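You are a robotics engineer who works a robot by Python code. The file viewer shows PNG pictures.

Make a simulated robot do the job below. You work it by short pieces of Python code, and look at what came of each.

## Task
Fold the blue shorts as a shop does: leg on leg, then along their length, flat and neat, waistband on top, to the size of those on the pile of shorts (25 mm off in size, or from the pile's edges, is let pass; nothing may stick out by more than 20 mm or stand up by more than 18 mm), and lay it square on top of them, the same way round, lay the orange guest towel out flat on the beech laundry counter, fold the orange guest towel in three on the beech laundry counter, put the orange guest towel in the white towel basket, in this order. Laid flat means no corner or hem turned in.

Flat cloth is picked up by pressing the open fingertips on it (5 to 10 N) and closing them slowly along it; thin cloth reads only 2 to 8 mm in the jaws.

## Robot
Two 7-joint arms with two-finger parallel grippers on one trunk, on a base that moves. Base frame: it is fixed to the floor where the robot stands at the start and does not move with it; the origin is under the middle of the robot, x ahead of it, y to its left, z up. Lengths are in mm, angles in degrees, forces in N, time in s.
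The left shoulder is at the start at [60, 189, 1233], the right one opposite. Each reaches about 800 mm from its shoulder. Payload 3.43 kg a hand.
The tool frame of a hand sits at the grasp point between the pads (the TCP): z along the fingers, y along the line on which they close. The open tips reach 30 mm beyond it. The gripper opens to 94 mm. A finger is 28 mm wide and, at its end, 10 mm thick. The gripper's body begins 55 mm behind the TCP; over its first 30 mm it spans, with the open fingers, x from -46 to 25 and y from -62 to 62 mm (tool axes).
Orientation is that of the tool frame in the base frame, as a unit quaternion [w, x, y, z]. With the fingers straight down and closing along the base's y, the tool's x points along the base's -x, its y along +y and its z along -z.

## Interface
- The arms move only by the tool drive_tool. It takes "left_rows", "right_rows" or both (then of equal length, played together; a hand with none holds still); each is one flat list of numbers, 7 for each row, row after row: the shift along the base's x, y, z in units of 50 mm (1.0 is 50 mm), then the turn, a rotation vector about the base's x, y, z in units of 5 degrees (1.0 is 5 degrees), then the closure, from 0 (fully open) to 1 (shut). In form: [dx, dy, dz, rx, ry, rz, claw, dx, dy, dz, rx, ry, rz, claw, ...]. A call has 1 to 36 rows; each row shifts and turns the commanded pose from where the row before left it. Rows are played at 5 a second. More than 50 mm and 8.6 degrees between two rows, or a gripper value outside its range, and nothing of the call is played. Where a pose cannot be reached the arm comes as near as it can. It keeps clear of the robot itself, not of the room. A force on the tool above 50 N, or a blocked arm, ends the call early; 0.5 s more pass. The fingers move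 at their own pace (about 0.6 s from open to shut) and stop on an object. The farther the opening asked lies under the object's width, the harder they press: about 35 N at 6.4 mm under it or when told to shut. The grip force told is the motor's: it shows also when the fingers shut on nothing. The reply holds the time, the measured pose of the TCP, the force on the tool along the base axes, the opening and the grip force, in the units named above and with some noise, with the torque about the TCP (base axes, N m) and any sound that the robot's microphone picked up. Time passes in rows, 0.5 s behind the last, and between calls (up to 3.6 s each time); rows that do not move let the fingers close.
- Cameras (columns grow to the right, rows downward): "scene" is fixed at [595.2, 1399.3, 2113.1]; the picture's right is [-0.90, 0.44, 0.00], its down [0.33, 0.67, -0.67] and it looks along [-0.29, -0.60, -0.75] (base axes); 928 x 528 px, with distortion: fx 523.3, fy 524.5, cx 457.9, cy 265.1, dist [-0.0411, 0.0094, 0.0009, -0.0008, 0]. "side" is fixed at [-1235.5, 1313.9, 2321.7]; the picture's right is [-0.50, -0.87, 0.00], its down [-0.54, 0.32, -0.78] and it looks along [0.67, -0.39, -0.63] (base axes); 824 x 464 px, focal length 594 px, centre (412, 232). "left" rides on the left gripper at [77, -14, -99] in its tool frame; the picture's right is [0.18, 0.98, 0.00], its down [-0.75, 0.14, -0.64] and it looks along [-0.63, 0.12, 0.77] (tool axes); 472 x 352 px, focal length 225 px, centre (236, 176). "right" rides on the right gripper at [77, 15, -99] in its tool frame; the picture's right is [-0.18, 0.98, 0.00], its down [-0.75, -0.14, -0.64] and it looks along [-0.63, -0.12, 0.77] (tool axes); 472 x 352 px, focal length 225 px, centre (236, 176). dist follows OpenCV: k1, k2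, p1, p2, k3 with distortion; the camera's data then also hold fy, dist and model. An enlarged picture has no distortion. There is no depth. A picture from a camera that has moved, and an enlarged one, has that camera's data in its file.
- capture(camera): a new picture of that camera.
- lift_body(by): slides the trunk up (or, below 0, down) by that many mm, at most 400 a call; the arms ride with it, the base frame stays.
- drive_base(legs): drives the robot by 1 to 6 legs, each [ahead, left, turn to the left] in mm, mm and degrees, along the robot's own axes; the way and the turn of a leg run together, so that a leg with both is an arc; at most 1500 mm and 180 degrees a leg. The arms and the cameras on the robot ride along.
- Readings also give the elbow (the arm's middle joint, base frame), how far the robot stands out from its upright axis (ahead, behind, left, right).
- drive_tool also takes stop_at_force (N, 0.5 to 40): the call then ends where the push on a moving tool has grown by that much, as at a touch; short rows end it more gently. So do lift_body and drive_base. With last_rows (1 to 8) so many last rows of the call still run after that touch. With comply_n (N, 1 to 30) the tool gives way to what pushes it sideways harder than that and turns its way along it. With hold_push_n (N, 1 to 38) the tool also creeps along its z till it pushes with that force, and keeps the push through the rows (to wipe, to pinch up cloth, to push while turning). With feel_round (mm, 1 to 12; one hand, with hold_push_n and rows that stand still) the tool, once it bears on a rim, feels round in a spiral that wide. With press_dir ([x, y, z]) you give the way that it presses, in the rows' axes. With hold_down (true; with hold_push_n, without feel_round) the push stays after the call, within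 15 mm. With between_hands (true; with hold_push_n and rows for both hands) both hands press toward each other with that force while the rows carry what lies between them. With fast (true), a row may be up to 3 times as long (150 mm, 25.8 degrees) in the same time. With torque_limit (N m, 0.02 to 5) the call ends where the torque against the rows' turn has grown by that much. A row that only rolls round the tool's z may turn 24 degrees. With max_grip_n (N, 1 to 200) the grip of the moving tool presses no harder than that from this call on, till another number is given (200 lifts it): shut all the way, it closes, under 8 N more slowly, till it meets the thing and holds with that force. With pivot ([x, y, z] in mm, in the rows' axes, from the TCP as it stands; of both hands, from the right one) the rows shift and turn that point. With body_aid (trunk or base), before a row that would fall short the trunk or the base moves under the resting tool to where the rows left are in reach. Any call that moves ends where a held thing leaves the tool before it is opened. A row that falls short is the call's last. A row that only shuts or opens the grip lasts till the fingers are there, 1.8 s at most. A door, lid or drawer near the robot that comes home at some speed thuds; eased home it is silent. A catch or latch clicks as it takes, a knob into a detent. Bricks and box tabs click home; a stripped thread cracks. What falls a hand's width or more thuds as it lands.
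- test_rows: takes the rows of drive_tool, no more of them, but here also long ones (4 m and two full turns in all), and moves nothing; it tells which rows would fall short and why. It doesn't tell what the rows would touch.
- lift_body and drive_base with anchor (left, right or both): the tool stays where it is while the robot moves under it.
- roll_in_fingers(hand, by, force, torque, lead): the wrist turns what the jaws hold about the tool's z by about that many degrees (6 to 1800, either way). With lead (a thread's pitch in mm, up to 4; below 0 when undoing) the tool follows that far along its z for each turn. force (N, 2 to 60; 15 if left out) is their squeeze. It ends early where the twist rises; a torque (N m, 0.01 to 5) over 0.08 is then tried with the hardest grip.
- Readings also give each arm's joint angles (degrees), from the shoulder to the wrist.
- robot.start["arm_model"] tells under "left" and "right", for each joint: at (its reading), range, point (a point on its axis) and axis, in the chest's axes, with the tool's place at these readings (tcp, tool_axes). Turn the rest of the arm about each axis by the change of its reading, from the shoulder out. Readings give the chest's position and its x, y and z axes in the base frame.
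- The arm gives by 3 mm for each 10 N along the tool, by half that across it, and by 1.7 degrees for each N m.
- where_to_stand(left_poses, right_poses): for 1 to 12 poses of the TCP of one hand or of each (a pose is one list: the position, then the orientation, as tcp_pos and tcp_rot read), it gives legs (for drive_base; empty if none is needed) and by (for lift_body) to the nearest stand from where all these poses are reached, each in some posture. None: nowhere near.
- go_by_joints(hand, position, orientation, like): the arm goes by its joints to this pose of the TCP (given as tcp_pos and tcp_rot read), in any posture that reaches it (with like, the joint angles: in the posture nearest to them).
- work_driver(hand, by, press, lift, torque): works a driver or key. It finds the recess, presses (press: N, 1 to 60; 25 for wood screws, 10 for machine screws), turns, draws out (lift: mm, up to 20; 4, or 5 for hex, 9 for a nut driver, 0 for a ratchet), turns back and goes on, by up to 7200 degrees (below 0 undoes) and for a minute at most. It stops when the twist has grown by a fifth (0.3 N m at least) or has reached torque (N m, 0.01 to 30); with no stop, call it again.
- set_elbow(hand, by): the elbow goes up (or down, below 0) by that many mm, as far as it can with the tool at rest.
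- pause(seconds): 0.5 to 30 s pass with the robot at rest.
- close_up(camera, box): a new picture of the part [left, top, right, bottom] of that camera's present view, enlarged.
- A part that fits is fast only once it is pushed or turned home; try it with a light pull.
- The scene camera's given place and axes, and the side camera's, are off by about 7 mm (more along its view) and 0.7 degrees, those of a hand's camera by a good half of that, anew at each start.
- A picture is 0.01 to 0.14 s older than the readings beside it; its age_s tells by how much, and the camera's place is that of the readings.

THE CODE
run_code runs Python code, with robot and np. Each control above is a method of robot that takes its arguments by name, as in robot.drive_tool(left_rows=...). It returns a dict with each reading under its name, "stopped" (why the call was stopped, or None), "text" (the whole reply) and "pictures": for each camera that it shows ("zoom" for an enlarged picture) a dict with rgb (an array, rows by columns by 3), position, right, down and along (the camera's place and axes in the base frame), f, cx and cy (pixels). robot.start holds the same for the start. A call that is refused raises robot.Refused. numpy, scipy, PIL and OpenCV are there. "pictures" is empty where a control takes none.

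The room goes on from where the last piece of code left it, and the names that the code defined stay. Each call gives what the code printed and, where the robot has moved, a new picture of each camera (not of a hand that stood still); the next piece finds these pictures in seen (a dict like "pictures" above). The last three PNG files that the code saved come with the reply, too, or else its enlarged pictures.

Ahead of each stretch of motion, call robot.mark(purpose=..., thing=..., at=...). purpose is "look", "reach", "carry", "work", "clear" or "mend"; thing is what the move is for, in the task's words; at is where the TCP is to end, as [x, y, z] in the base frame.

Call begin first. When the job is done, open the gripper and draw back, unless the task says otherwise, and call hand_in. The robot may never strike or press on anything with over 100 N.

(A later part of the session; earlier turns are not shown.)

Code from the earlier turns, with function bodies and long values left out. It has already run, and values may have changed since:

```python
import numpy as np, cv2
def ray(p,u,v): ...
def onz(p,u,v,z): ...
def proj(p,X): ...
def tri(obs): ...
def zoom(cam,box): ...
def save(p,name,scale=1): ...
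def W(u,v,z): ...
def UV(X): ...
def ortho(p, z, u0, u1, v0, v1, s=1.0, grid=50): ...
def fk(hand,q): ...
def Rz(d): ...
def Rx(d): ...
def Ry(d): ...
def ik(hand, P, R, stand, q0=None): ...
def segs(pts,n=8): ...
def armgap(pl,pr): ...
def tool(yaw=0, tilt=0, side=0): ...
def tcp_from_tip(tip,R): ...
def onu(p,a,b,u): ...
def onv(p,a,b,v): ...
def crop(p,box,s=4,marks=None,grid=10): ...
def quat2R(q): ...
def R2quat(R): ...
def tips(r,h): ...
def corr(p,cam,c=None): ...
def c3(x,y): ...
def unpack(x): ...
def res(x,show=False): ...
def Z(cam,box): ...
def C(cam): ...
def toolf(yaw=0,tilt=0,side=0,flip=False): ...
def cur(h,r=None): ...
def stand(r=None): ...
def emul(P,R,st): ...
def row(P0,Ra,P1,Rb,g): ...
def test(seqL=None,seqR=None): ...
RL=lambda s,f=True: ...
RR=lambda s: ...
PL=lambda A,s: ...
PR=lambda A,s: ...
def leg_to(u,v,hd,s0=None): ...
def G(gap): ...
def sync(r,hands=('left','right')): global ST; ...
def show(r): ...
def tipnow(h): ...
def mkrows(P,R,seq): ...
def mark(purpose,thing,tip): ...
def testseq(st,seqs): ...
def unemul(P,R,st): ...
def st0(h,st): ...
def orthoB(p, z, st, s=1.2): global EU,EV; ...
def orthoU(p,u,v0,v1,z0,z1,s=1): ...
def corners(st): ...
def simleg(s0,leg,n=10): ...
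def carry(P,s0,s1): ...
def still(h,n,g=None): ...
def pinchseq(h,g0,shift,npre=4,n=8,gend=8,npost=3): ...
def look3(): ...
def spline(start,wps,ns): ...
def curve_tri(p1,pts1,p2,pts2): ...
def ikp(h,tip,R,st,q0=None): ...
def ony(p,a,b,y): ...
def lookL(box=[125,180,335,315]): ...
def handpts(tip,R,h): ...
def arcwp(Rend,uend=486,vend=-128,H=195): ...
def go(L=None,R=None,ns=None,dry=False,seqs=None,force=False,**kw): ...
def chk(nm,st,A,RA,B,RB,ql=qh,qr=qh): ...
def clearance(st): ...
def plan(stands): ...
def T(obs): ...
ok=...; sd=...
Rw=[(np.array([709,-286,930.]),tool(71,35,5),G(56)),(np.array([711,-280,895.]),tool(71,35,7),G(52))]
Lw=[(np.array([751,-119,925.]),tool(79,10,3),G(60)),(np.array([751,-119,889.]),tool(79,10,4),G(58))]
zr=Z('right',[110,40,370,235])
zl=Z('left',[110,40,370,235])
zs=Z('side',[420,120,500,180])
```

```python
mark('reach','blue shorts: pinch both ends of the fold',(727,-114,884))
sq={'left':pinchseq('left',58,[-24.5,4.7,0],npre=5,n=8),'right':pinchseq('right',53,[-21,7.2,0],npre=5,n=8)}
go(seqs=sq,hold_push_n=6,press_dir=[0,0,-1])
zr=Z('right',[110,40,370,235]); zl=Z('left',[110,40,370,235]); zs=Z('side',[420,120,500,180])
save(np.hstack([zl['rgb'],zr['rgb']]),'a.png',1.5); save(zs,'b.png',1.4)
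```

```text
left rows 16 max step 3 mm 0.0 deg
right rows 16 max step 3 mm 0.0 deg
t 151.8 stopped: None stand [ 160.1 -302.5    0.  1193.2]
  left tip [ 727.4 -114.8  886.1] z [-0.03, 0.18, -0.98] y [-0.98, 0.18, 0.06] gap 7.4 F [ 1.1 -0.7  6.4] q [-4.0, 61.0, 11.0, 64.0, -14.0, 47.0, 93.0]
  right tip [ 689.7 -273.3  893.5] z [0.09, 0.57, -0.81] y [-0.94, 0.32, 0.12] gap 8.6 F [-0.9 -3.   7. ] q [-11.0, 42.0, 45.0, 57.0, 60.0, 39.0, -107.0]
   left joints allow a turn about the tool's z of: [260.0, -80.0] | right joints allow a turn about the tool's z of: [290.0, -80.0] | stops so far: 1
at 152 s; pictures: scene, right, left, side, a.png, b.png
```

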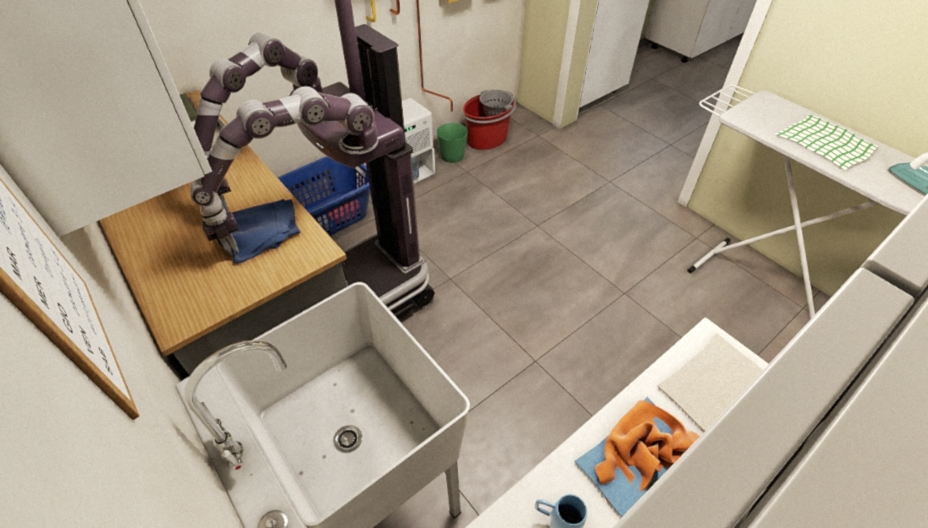

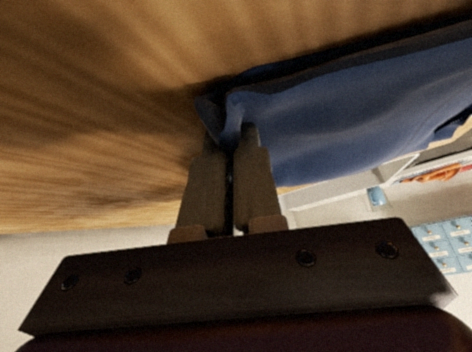

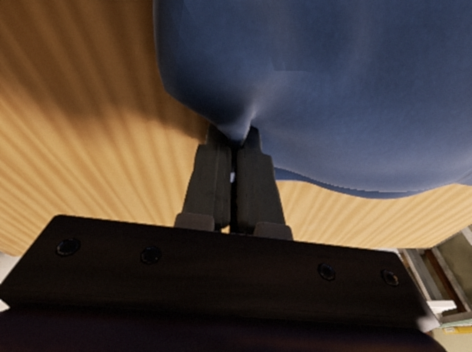

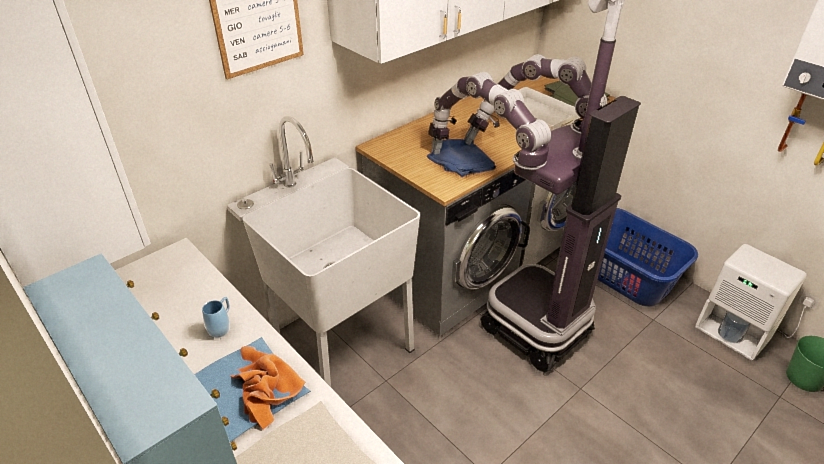

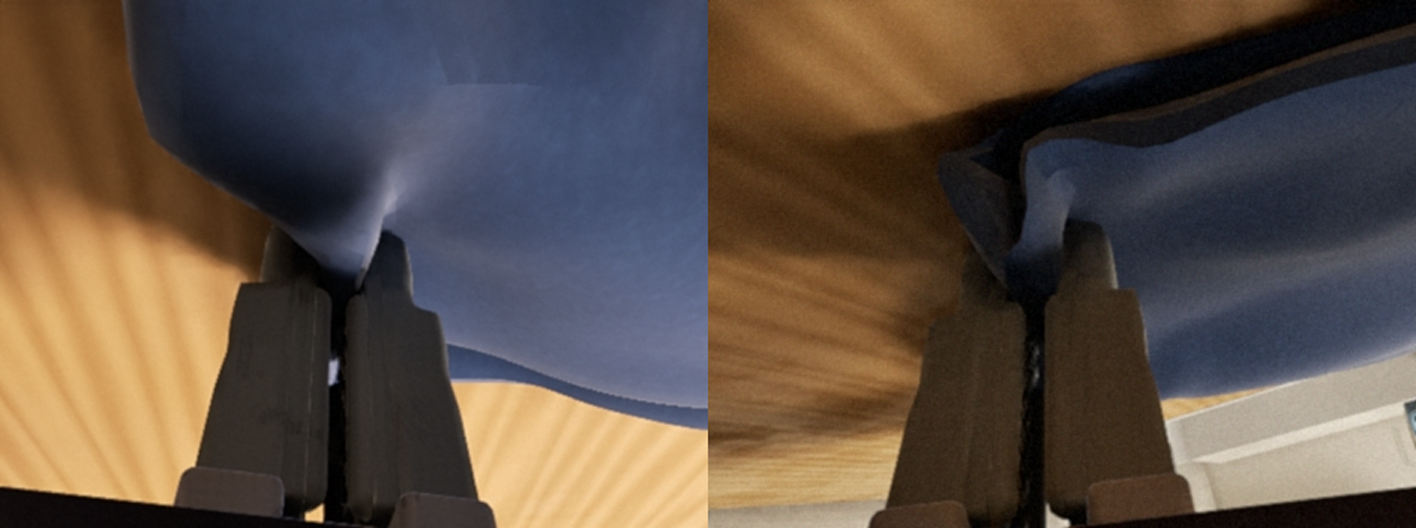

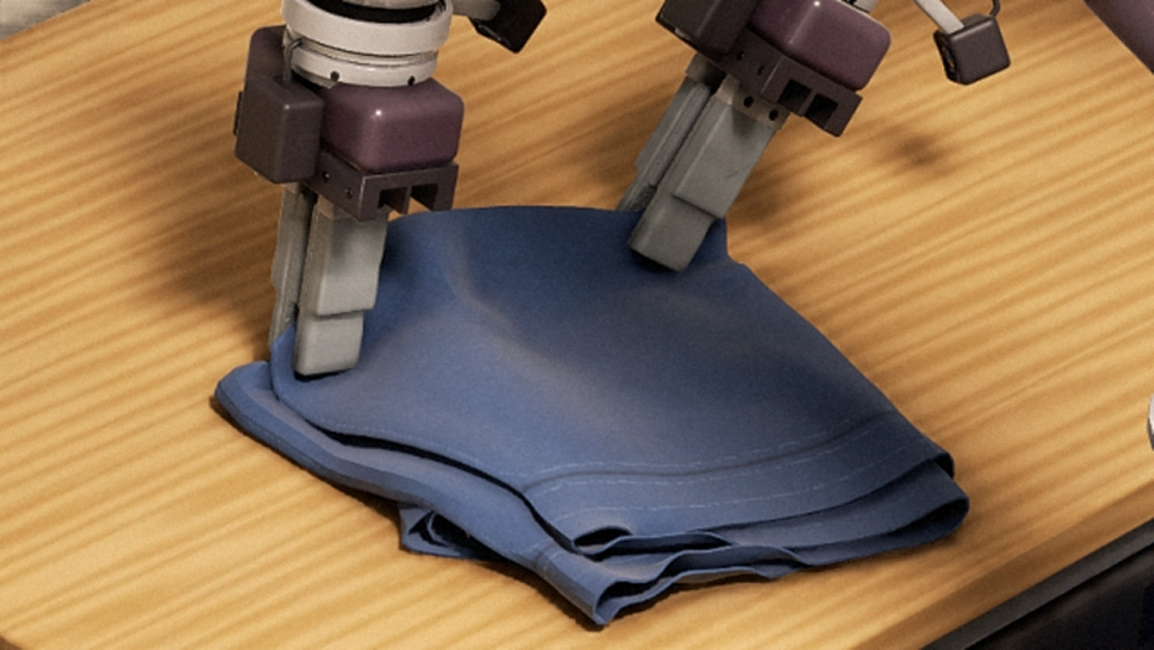

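```python
SP=165.
def pair(c,hd,sd,tl=10,tr=35,g=1,dz=7,sp=None,yl=0,yr=0):
    sp=SP if sp is None else sp
    d=np.array([np.cos(np.radians(hd)),np.sin(np.radians(hd)),0])*sp/2; c=np.array(c,float)
    return (c+d,tool(hd+yl,tl,sd),g),(c-d+[0,0,dz],tool(hd+yr,tr,sd),g)
ps_=[pair((680,-190,960),78,-5,sp=164),pair((615,-178,1070),82,-15),pair((565,-165,1185),86.5,-25)]
mark('carry','blue shorts',ps_[-1][0][0])
go(L=[p[0] for p in ps_],R=[p[1] for p in ps_],ns=[5,5,6])
a=Z('scene',[190,110,350,240]); b=Z('side',[410,80,530,190])
save(a,'a.png',1.2); save(b,'b.png',1.3)
```

```text
left rows 16 max step 29 mm 2.2 deg
right rows 16 max step 27 mm 2.8 deg
t 155.5 stopped: None stand [ 160.1 -302.5    0.  1195.1]
  left tip [ 569.1  -81.7 1182.3] z [0.42, 0.15, -0.9] y [-0.91, 0.06, -0.41] gap 6.6 F [ 0.1  0.2 -1.4] q [0.0, -10.0, 10.0, 124.0, -15.0, 33.0, 99.0]
  right tip [ 559.4 -246.8 1189.9] z [0.38, 0.55, -0.74] y [-0.9, 0.06, -0.43] gap 7.4 F [-1.6 -3.5 -1. ] q [-26.0, -19.0, 36.0, 106.0, 49.0, 26.0, -108.0]
   left joints allow a turn about the tool's z of: [270.0, -70.0] | right joints allow a turn about the tool's z of: [290.0, -60.0] | stops so far: 1
at 156 s; pictures: scene, right, left, side, a.png, b.png
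```

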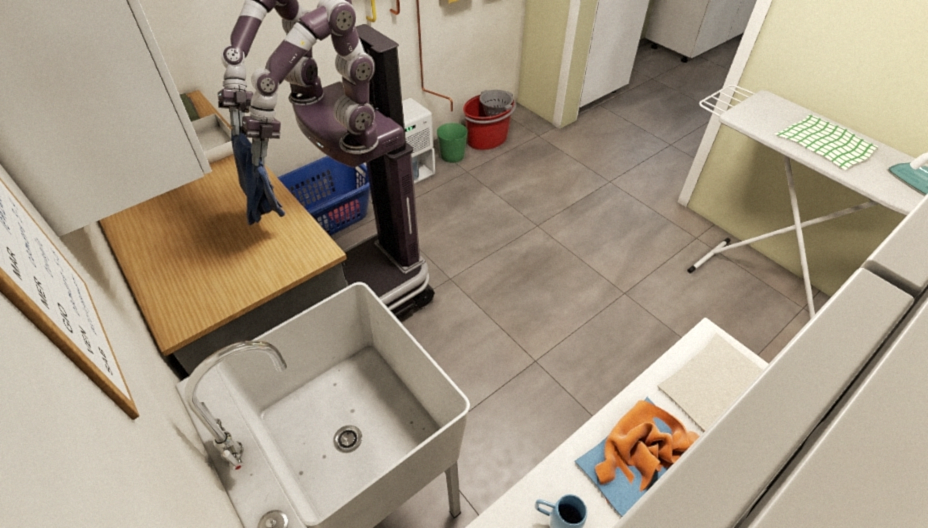

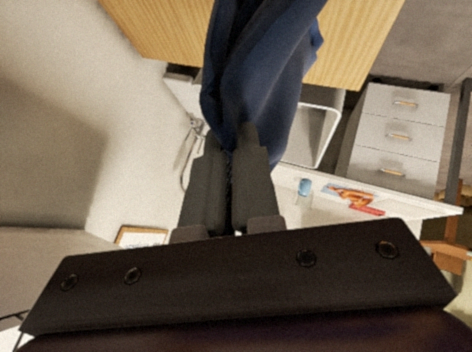

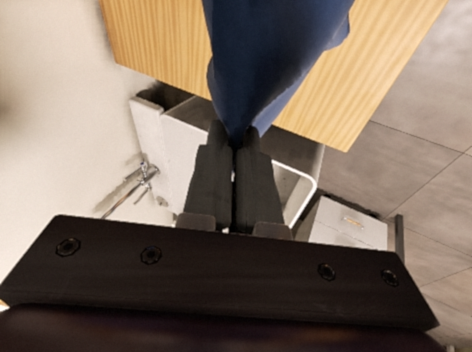

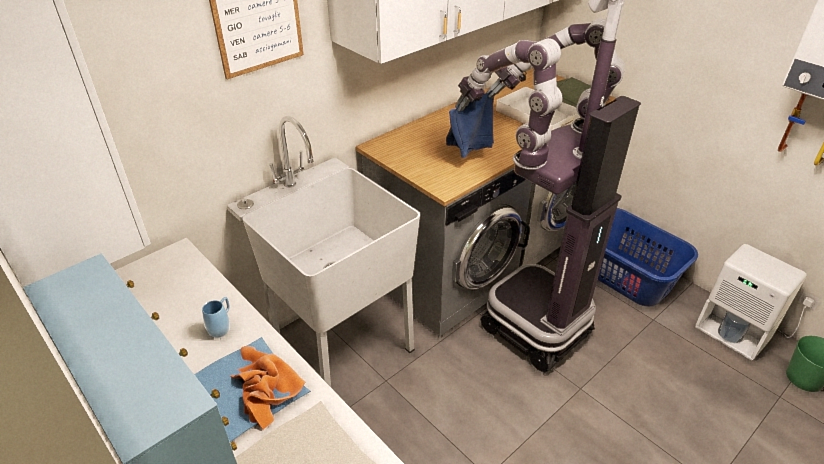

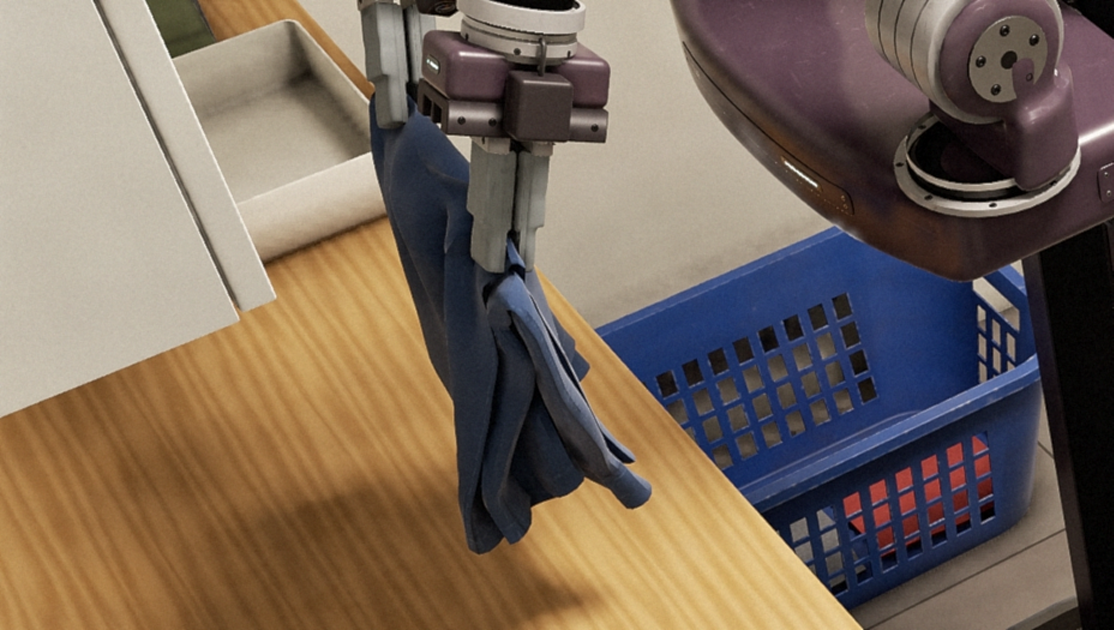

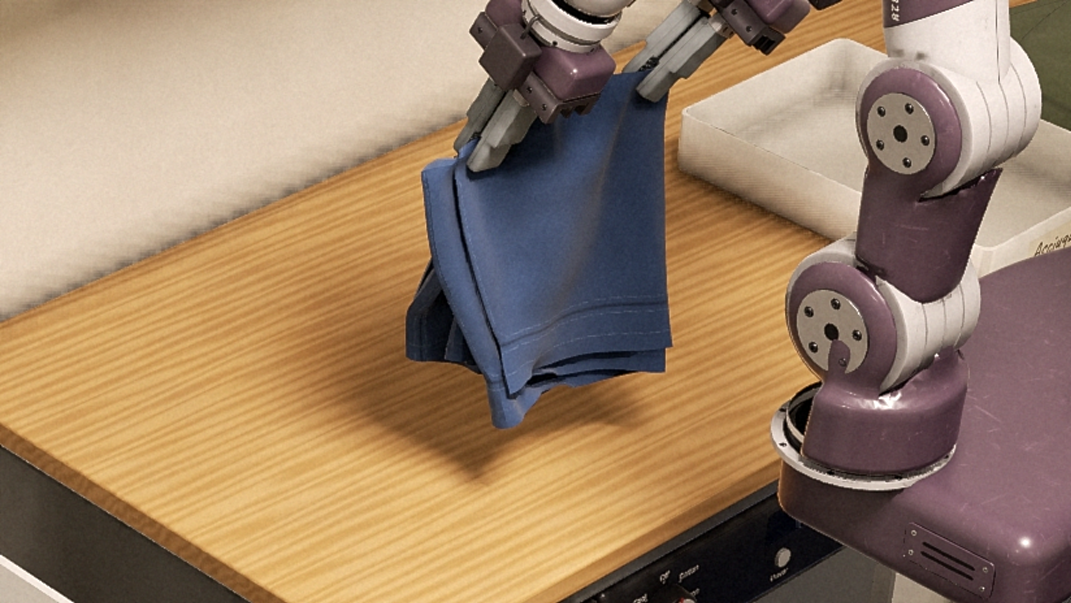

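```python
a=Z('scene',[225,150,295,235]); b=Z('side',[435,95,505,165])
save(a,'a.png',1.5); save(b,'b.png',1.6); print(a['rgb'].shape,b['rgb'].shape)
```

```text
(525, 928, 3) (464, 824, 3)
at 157 s; pictures: a.png, b.png
```

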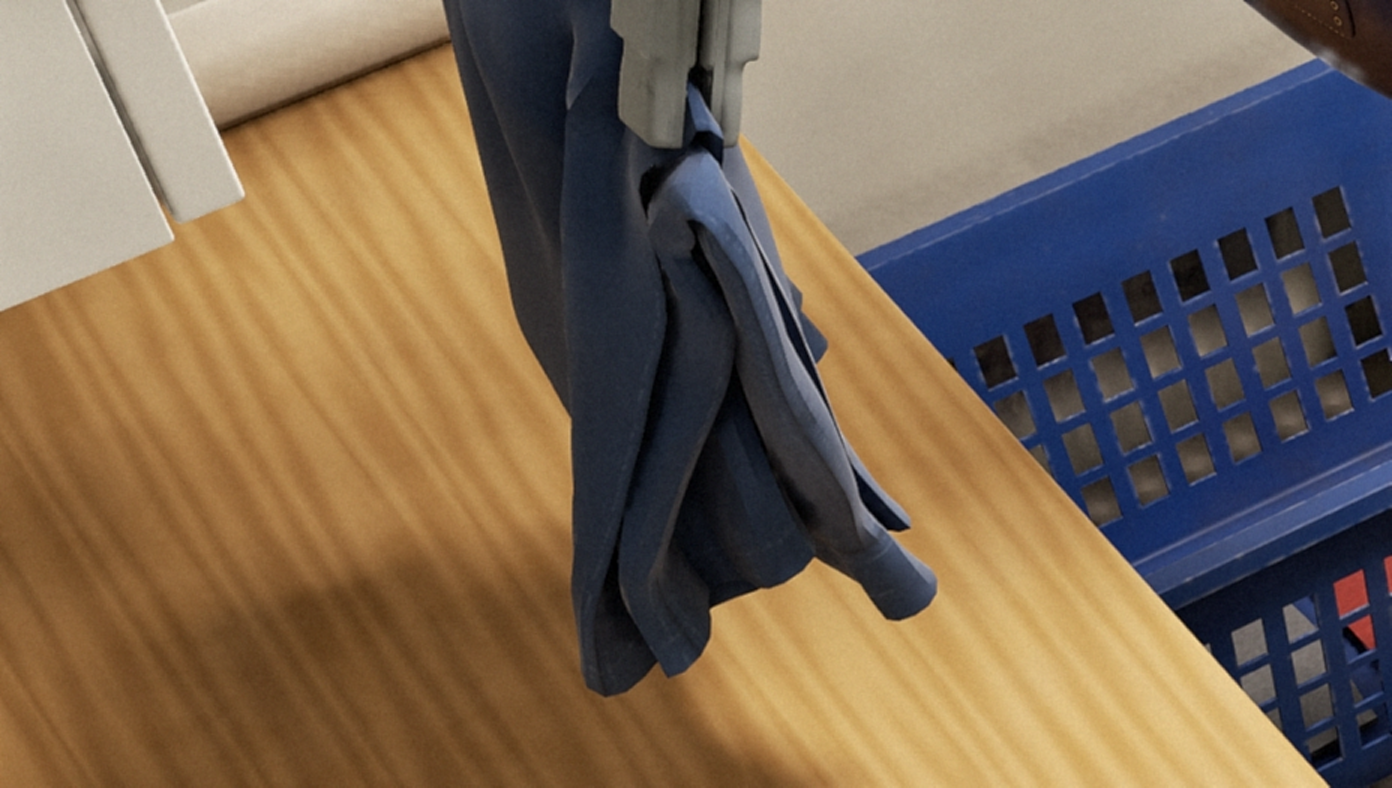

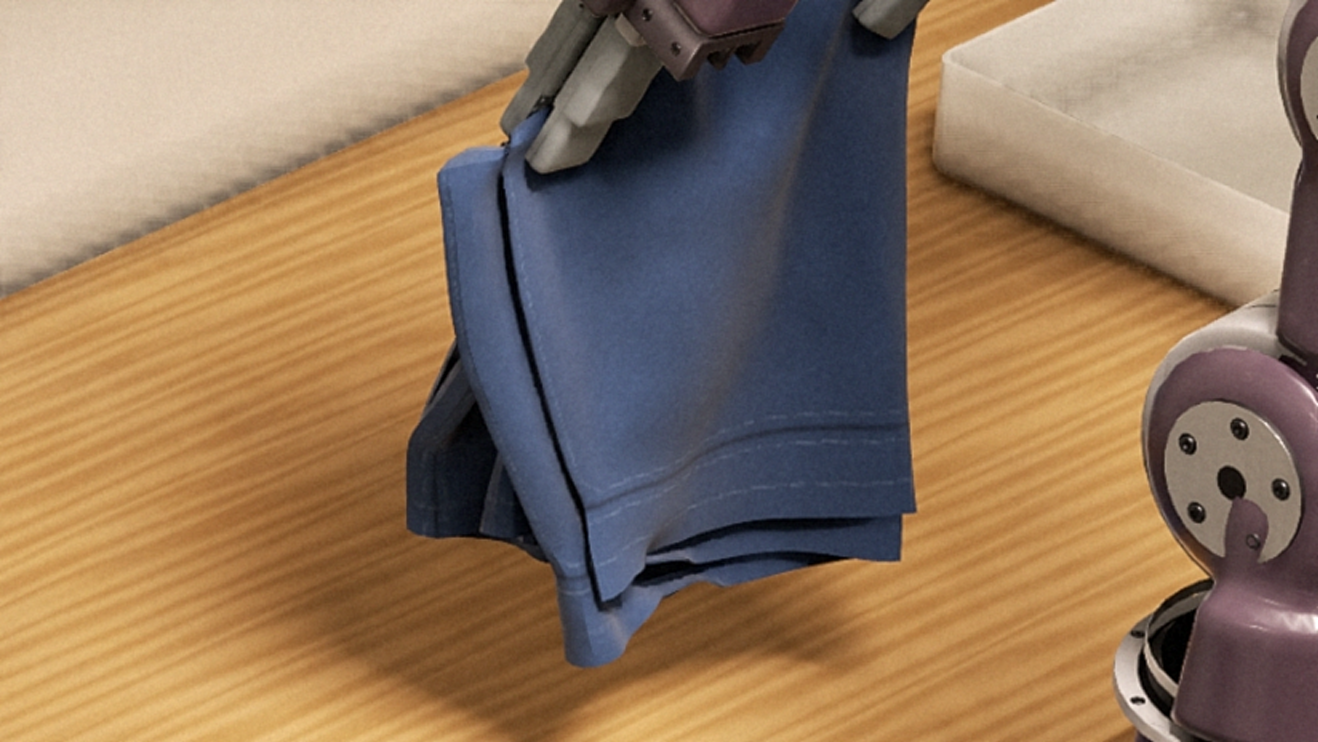

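```python
tl=tipnow('left')[0]
for nm,p,q in [('B hem',(600,692),(415,532)),('T hem?',(670,675),(483,535)),('T hem alt',(670,675),(440,535)),('T waist',(915,615),(590,665)),('B waist',(905,528),(605,600)),('fold end',(690,215),(442,175)),('inner waist',(822,358),(900,558)),('inner waist B',(800,295),(915,510)),('bend',(812,565),(545,560))]:
    X,e=T([(a,p[0]/1.5,p[1]/1.5),(b,q[0]/1.6,q[1]/1.6)]); print(nm,X,X-tl,e)
```

```text
B hem [ 649.5 -103.6  969.1] [  80.4  -21.8 -213.1] [2.2, 2.2]
T hem? [ 624.8 -112.8  966.5] [  55.7  -31.1 -215.8] [6.3, 6.3]
T hem alt [628.1 -93.4 977.2] [  59.   -11.6 -205.1] [1.9, 1.9]
T waist [542.1 -95.  954.1] [ -27.   -13.3 -228.1] [1.7, 1.7]
B waist [535.5 -94.9 989.6] [ -33.6  -13.2 -192.7] [0.1, 0.1]
fold end [ 582.5  -37.2 1182.6] [13.4 44.6  0.3] [1.7, 1.7]
inner waist [ 506.9 -242.6  959.5] [ -62.2 -160.9 -222.8] [3.4, 3.4]
inner waist B [ 505.5 -248.4  982.7] [ -63.7 -166.6 -199.5] [1.6, 1.6]
bend [569.9 -95.1 992.1] [   0.8  -13.4 -190.1] [0.6, 0.6]
at 157 s; pictures: none, as the robot has not moved
```

```python
ps_=[pair((565,-160,1100),86.5,-20),pair((572,-180,1070),86.5,-18),pair((600,-235,1040),86.5,-15),pair((625,-255,1020),86.5,-12)]
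mark('mend','blue shorts: brush the bent leg corner open',ps_[-1][0][0])
go(L=[p[0] for p in ps_],R=[p[1] for p in ps_],ns=[4,3,4,3])
a=Z('scene',[175,140,305,250]); b=Z('side',[425,95,525,185])
save(a,'a.png',1.3); save(b,'b.png',1.4)
```

```text
left rows 14 max step 24 mm 1.1 deg
right rows 14 max step 24 mm 1.3 deg
t 160.1 stopped: None stand [ 160.1 -302.5    0.  1195.7]
  left tip [ 629.9 -173.3 1019.6] z [0.22, 0.17, -0.96] y [-0.97, 0.06, -0.22] gap 6.6 F [-0.2  0.3  0. ] q [-15.0, 20.0, 19.0, 105.0, -27.0, 28.0, 126.0]
  right tip [ 620.  -337.8 1026.5] z [0.2, 0.57, -0.8] y [-0.98, 0.05, -0.21] gap 7.4 F [-1.4 -3.  -0.3] q [-4.0, 10.0, 41.0, 95.0, 67.0, 37.0, -144.0]
   left joints allow a turn about the tool's z of: [300.0, -50.0] | right joints allow a turn about the tool's z of: [320.0, -50.0] | stops so far: 1
at 160 s; pictures: scene, right, left, side, a.png, b.png
```

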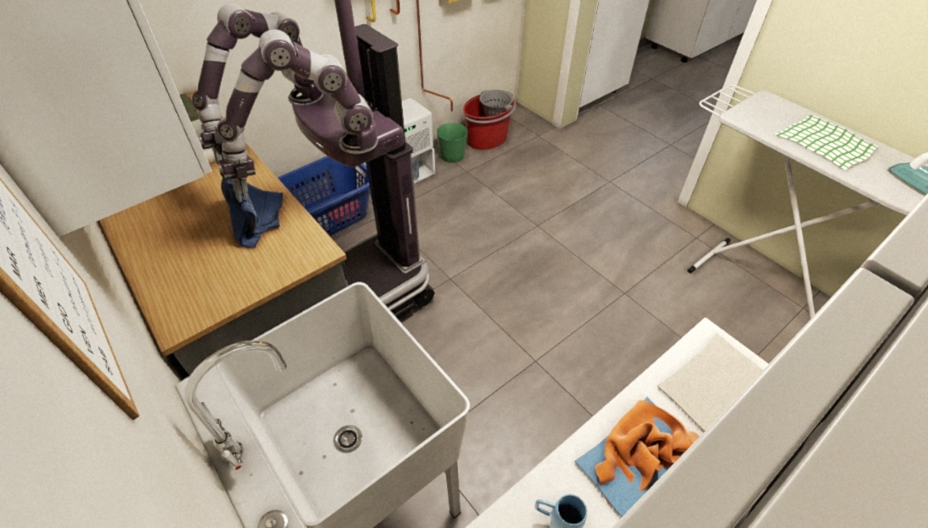

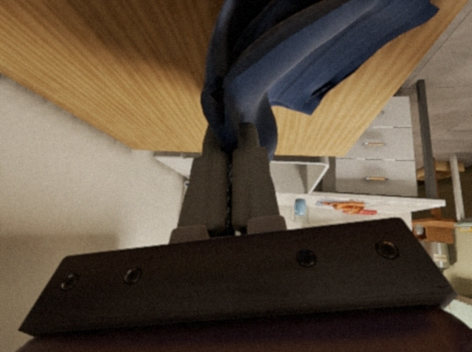

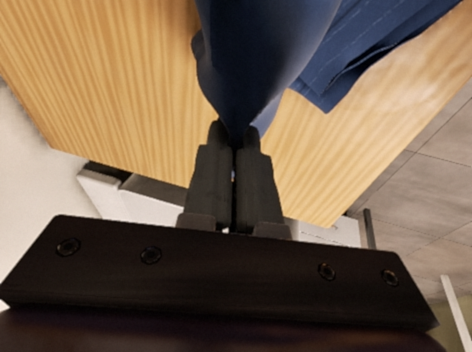

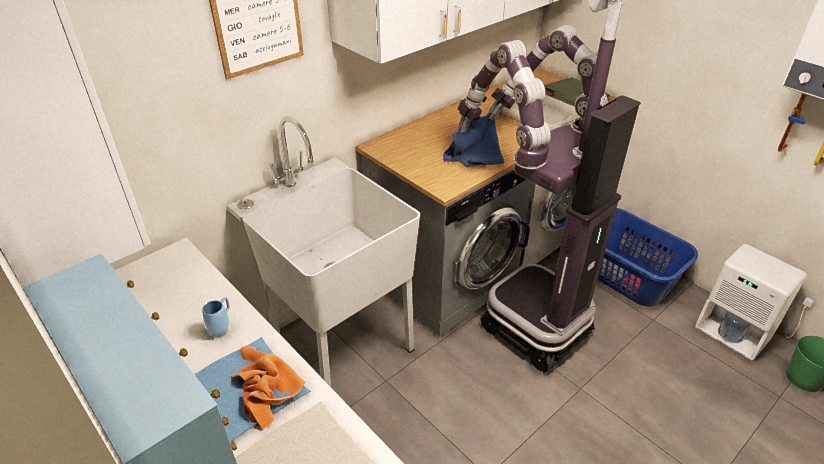

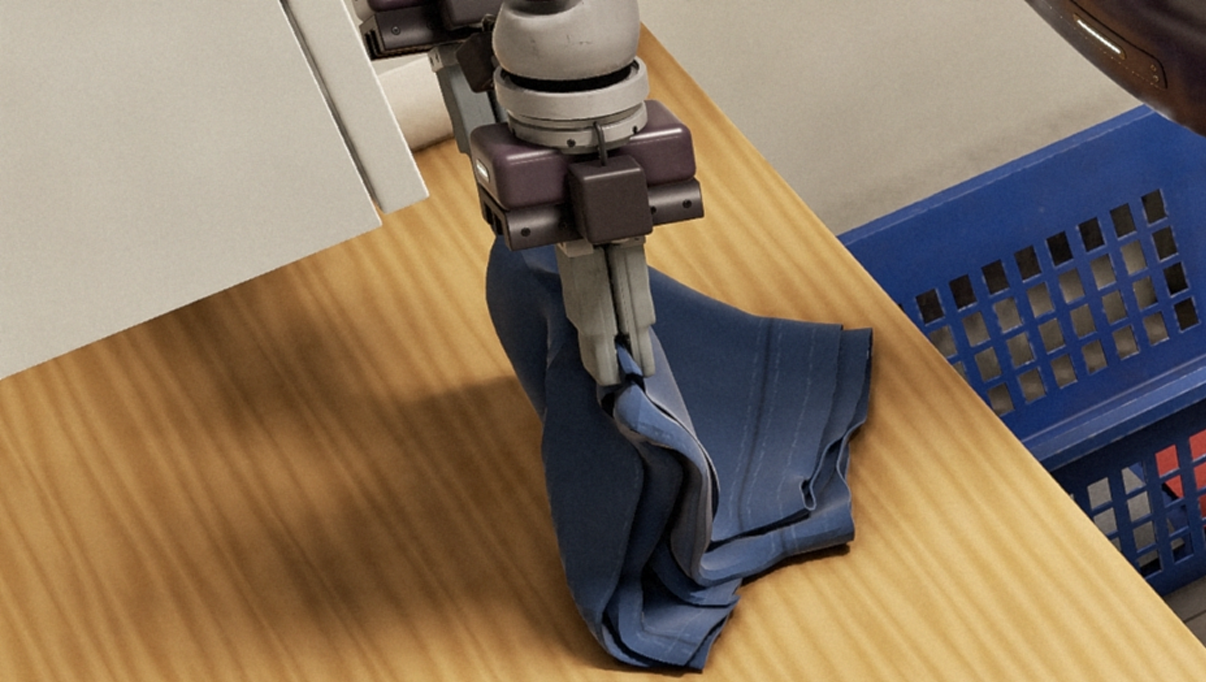

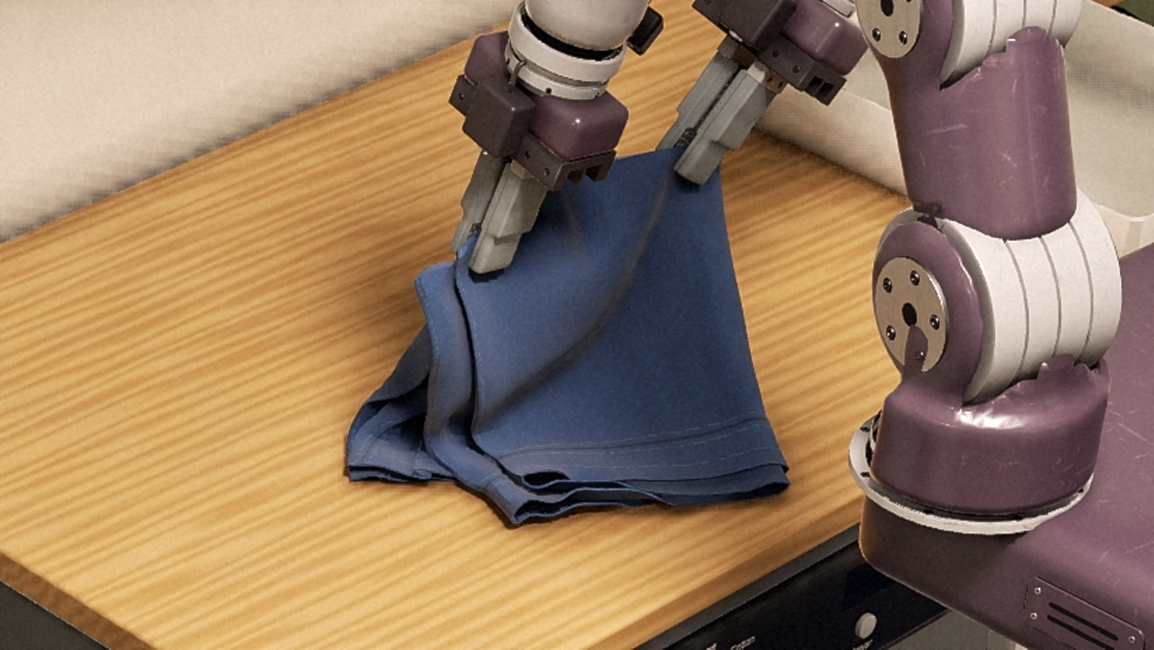

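```python
ps_=[pair((680,-258,965),86.5,-10),pair((745,-258,905),86.5,-8)]
mark('mend','blue shorts: flatten the opened leg corner',ps_[-1][0][0])
go(L=[p[0] for p in ps_],R=[p[1] for p in ps_],ns=[4,5])
a=Z('scene',[175,175,305,275]); b=Z('side',[415,105,515,185])
save(a,'a.png',1.3); save(b,'b.png',1.4); save(ortho(a,885,420,820,-420,0,2.2),'c.png')
```

```text
left rows 9 max step 23 mm 0.6 deg
right rows 9 max step 23 mm 0.5 deg
t 162.5 stopped: None stand [ 160.1 -302.5    0.  1195.8]
  left tip [ 750.1 -175.3  905.8] z [0.15, 0.16, -0.98] y [-0.99, 0.06, -0.14] gap 6.6 F [-0.4  0.5  0.6] q [-11.0, 57.0, 11.0, 70.0, -18.0, 37.0, 112.0]
  right tip [ 739.8 -340.3  912.3] z [0.15, 0.56, -0.81] y [-0.99, 0.06, -0.14] gap 7.4 F [-1.6 -2.9  0.9] q [-3.0, 50.0, 29.0, 62.0, 56.0, 42.0, -131.0]
   left joints allow a turn about the tool's z of: [280.0, -60.0] | right joints allow a turn about the tool's z of: [300.0, -50.0] | stops so far: 1
at 162 s; pictures: scene, right, left, side, a.png, b.png, c.png
```

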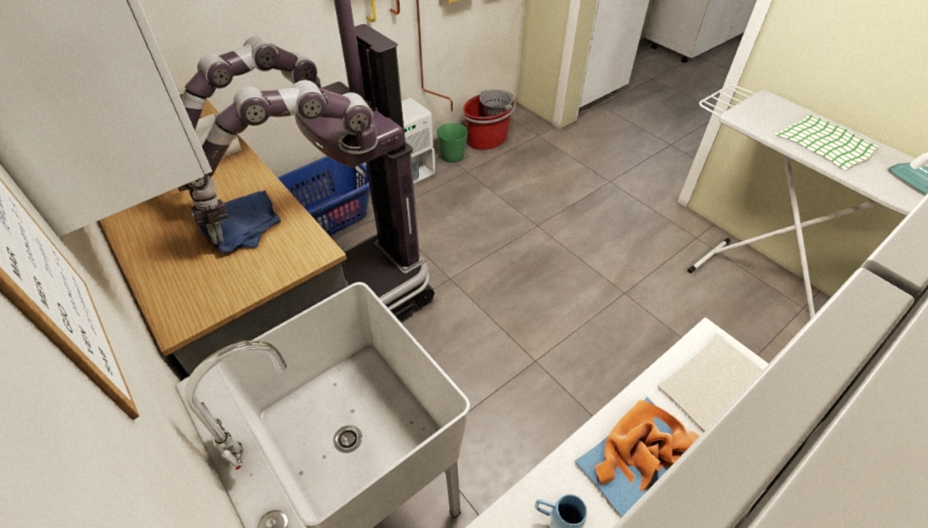

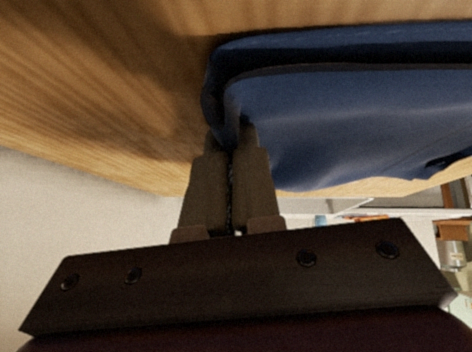

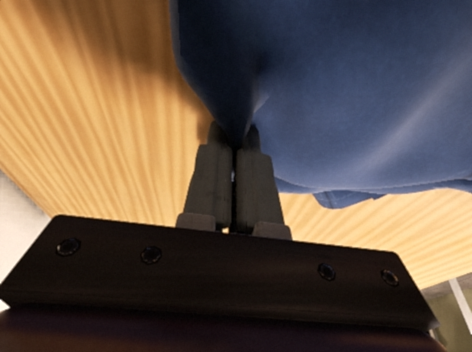

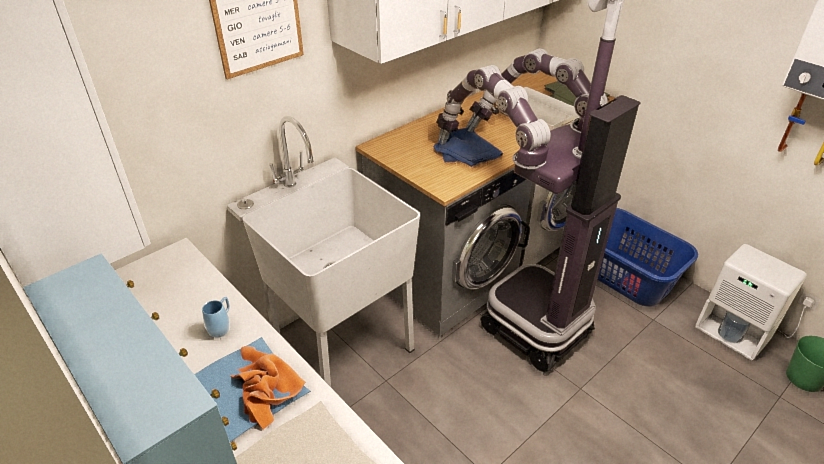

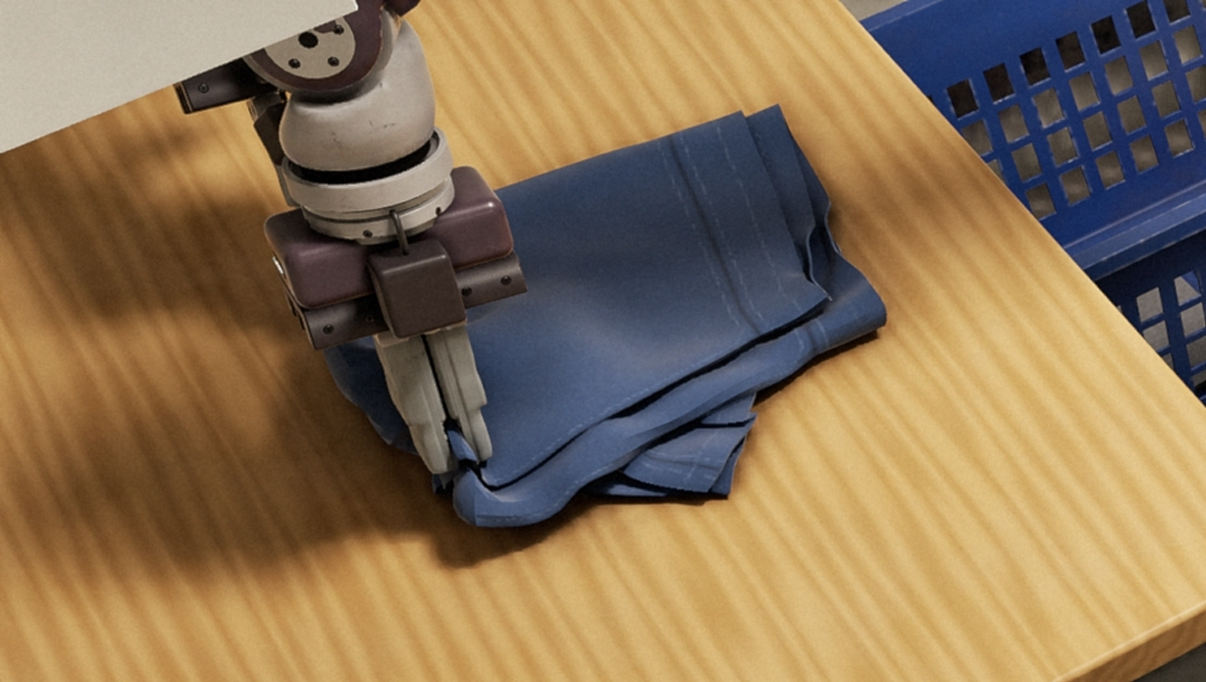

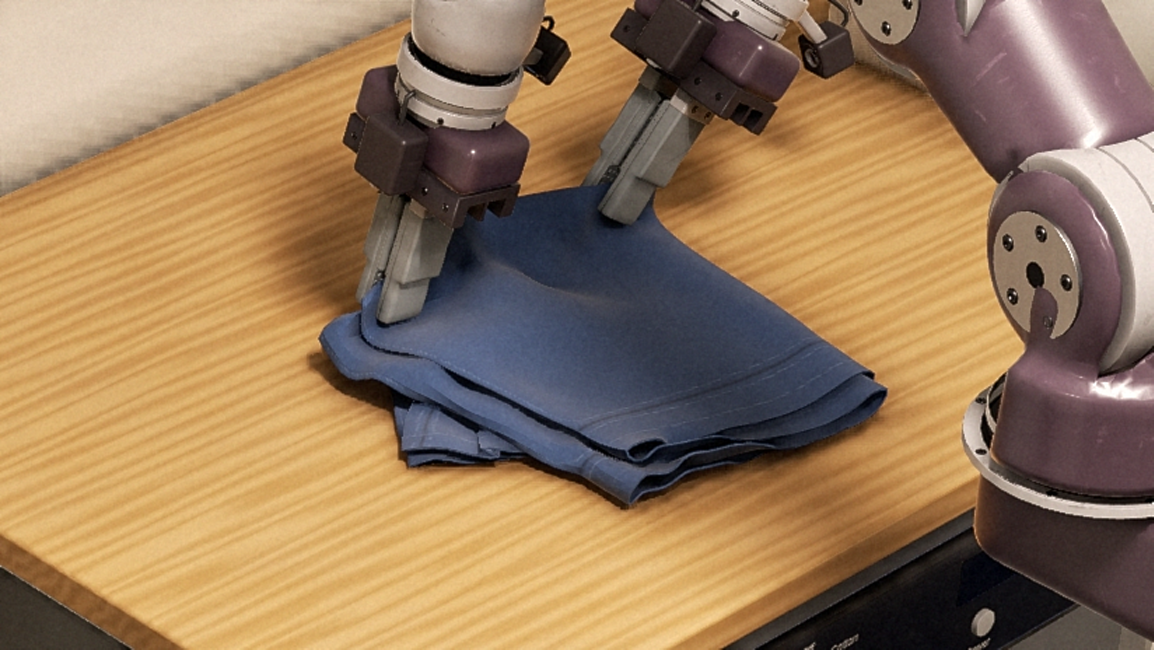

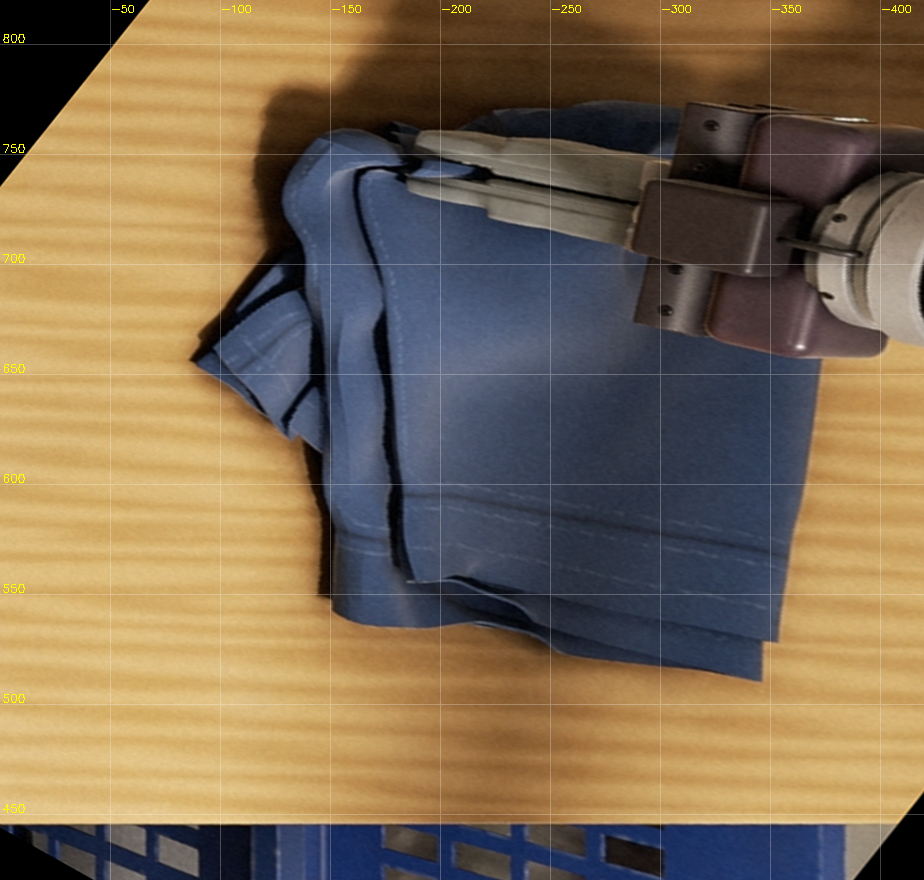

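```python
a=Z('scene',[210,220,280,262]); b=Z('side',[428,140,478,170]); c=Z('left',[250,130,430,250])
save(a,'a.png',1.4); save(b,'b.png',1.5); save(c,'c.png',2)
```

```text
at 162 s; pictures: a.png, b.png, c.png
```

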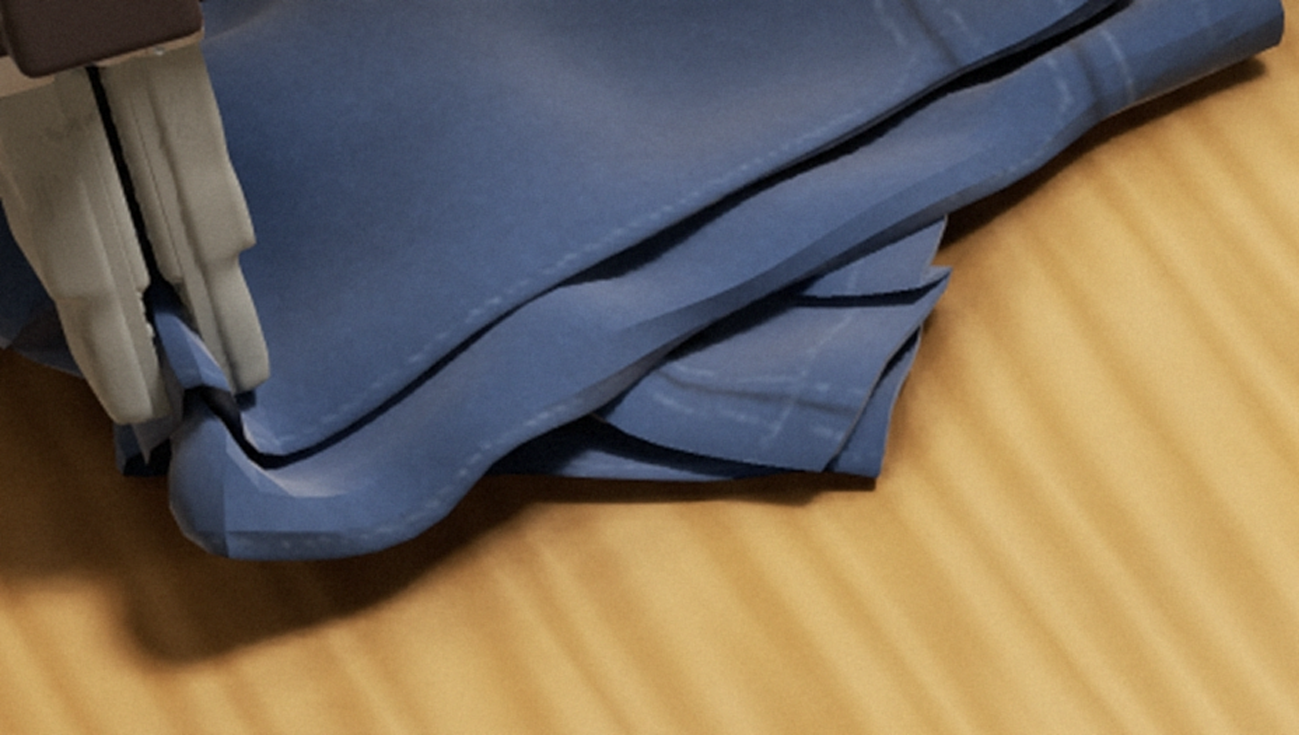

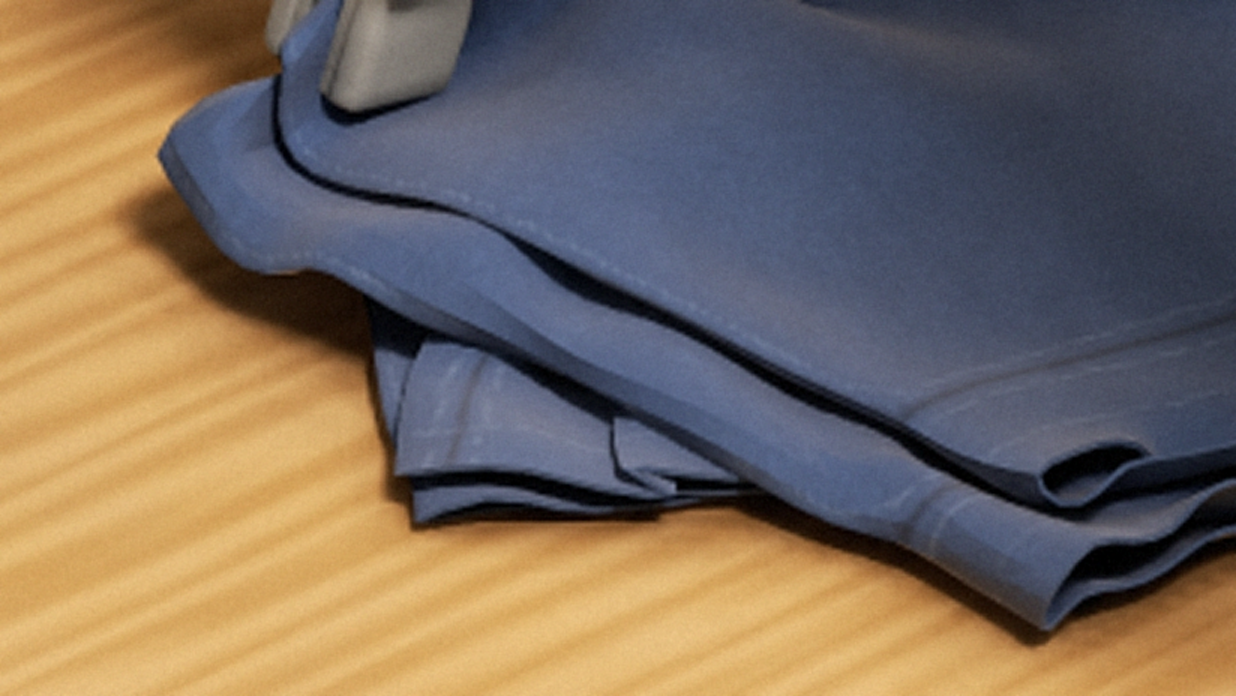

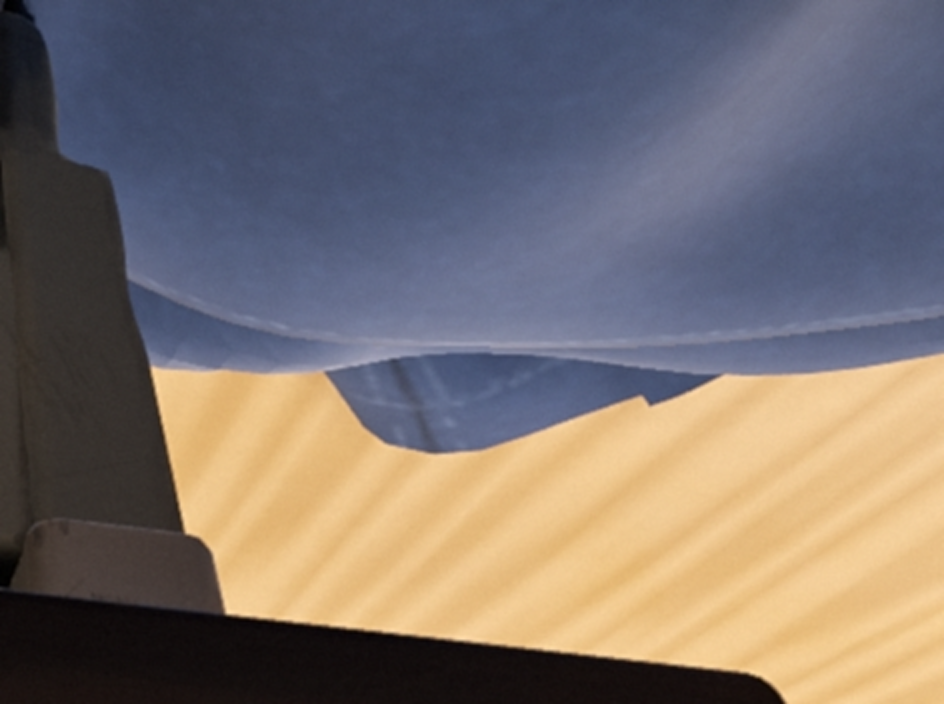

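```python
ps_=[pair((800,-280,890),86.5,-14)]
mark('mend','blue shorts: pull the legs straight',ps_[-1][0][0])
go(L=[p[0] for p in ps_],R=[p[1] for p in ps_],ns=[6])
a=Z('scene',[170,185,290,275]); b=Z('side',[410,115,500,175])
save(a,'a.png',1.3); save(b,'b.png',1.4); save(ortho(a,885,470,870,-440,-20,2.2),'c.png')
```

```text
left rows 6 max step 12 mm 1.0 deg
right rows 6 max step 12 mm 1.0 deg
t 164.0 stopped: None stand [ 160.1 -302.5    0.  1196. ]
  left tip [ 805.  -197.6  892.3] z [0.24, 0.16, -0.96] y [-0.97, 0.06, -0.24] gap 6.6 F [-1.6  1.1  5.1] q [-13.0, 68.0, 6.0, 56.0, -20.0, 40.0, 114.0]
  right tip [ 794.8 -362.3  897.9] z [0.24, 0.56, -0.79] y [-0.97, 0.06, -0.25] gap 7.4 F [-2.9 -2.7  3.1] q [-0.0, 61.0, 24.0, 50.0, 55.0, 43.0, -132.0]
   left joints allow a turn about the tool's z of: [280.0, -60.0] | right joints allow a turn about the tool's z of: [300.0, -50.0] | stops so far: 1
at 164 s; pictures: scene, right, left, side, a.png, b.png, c.png
```

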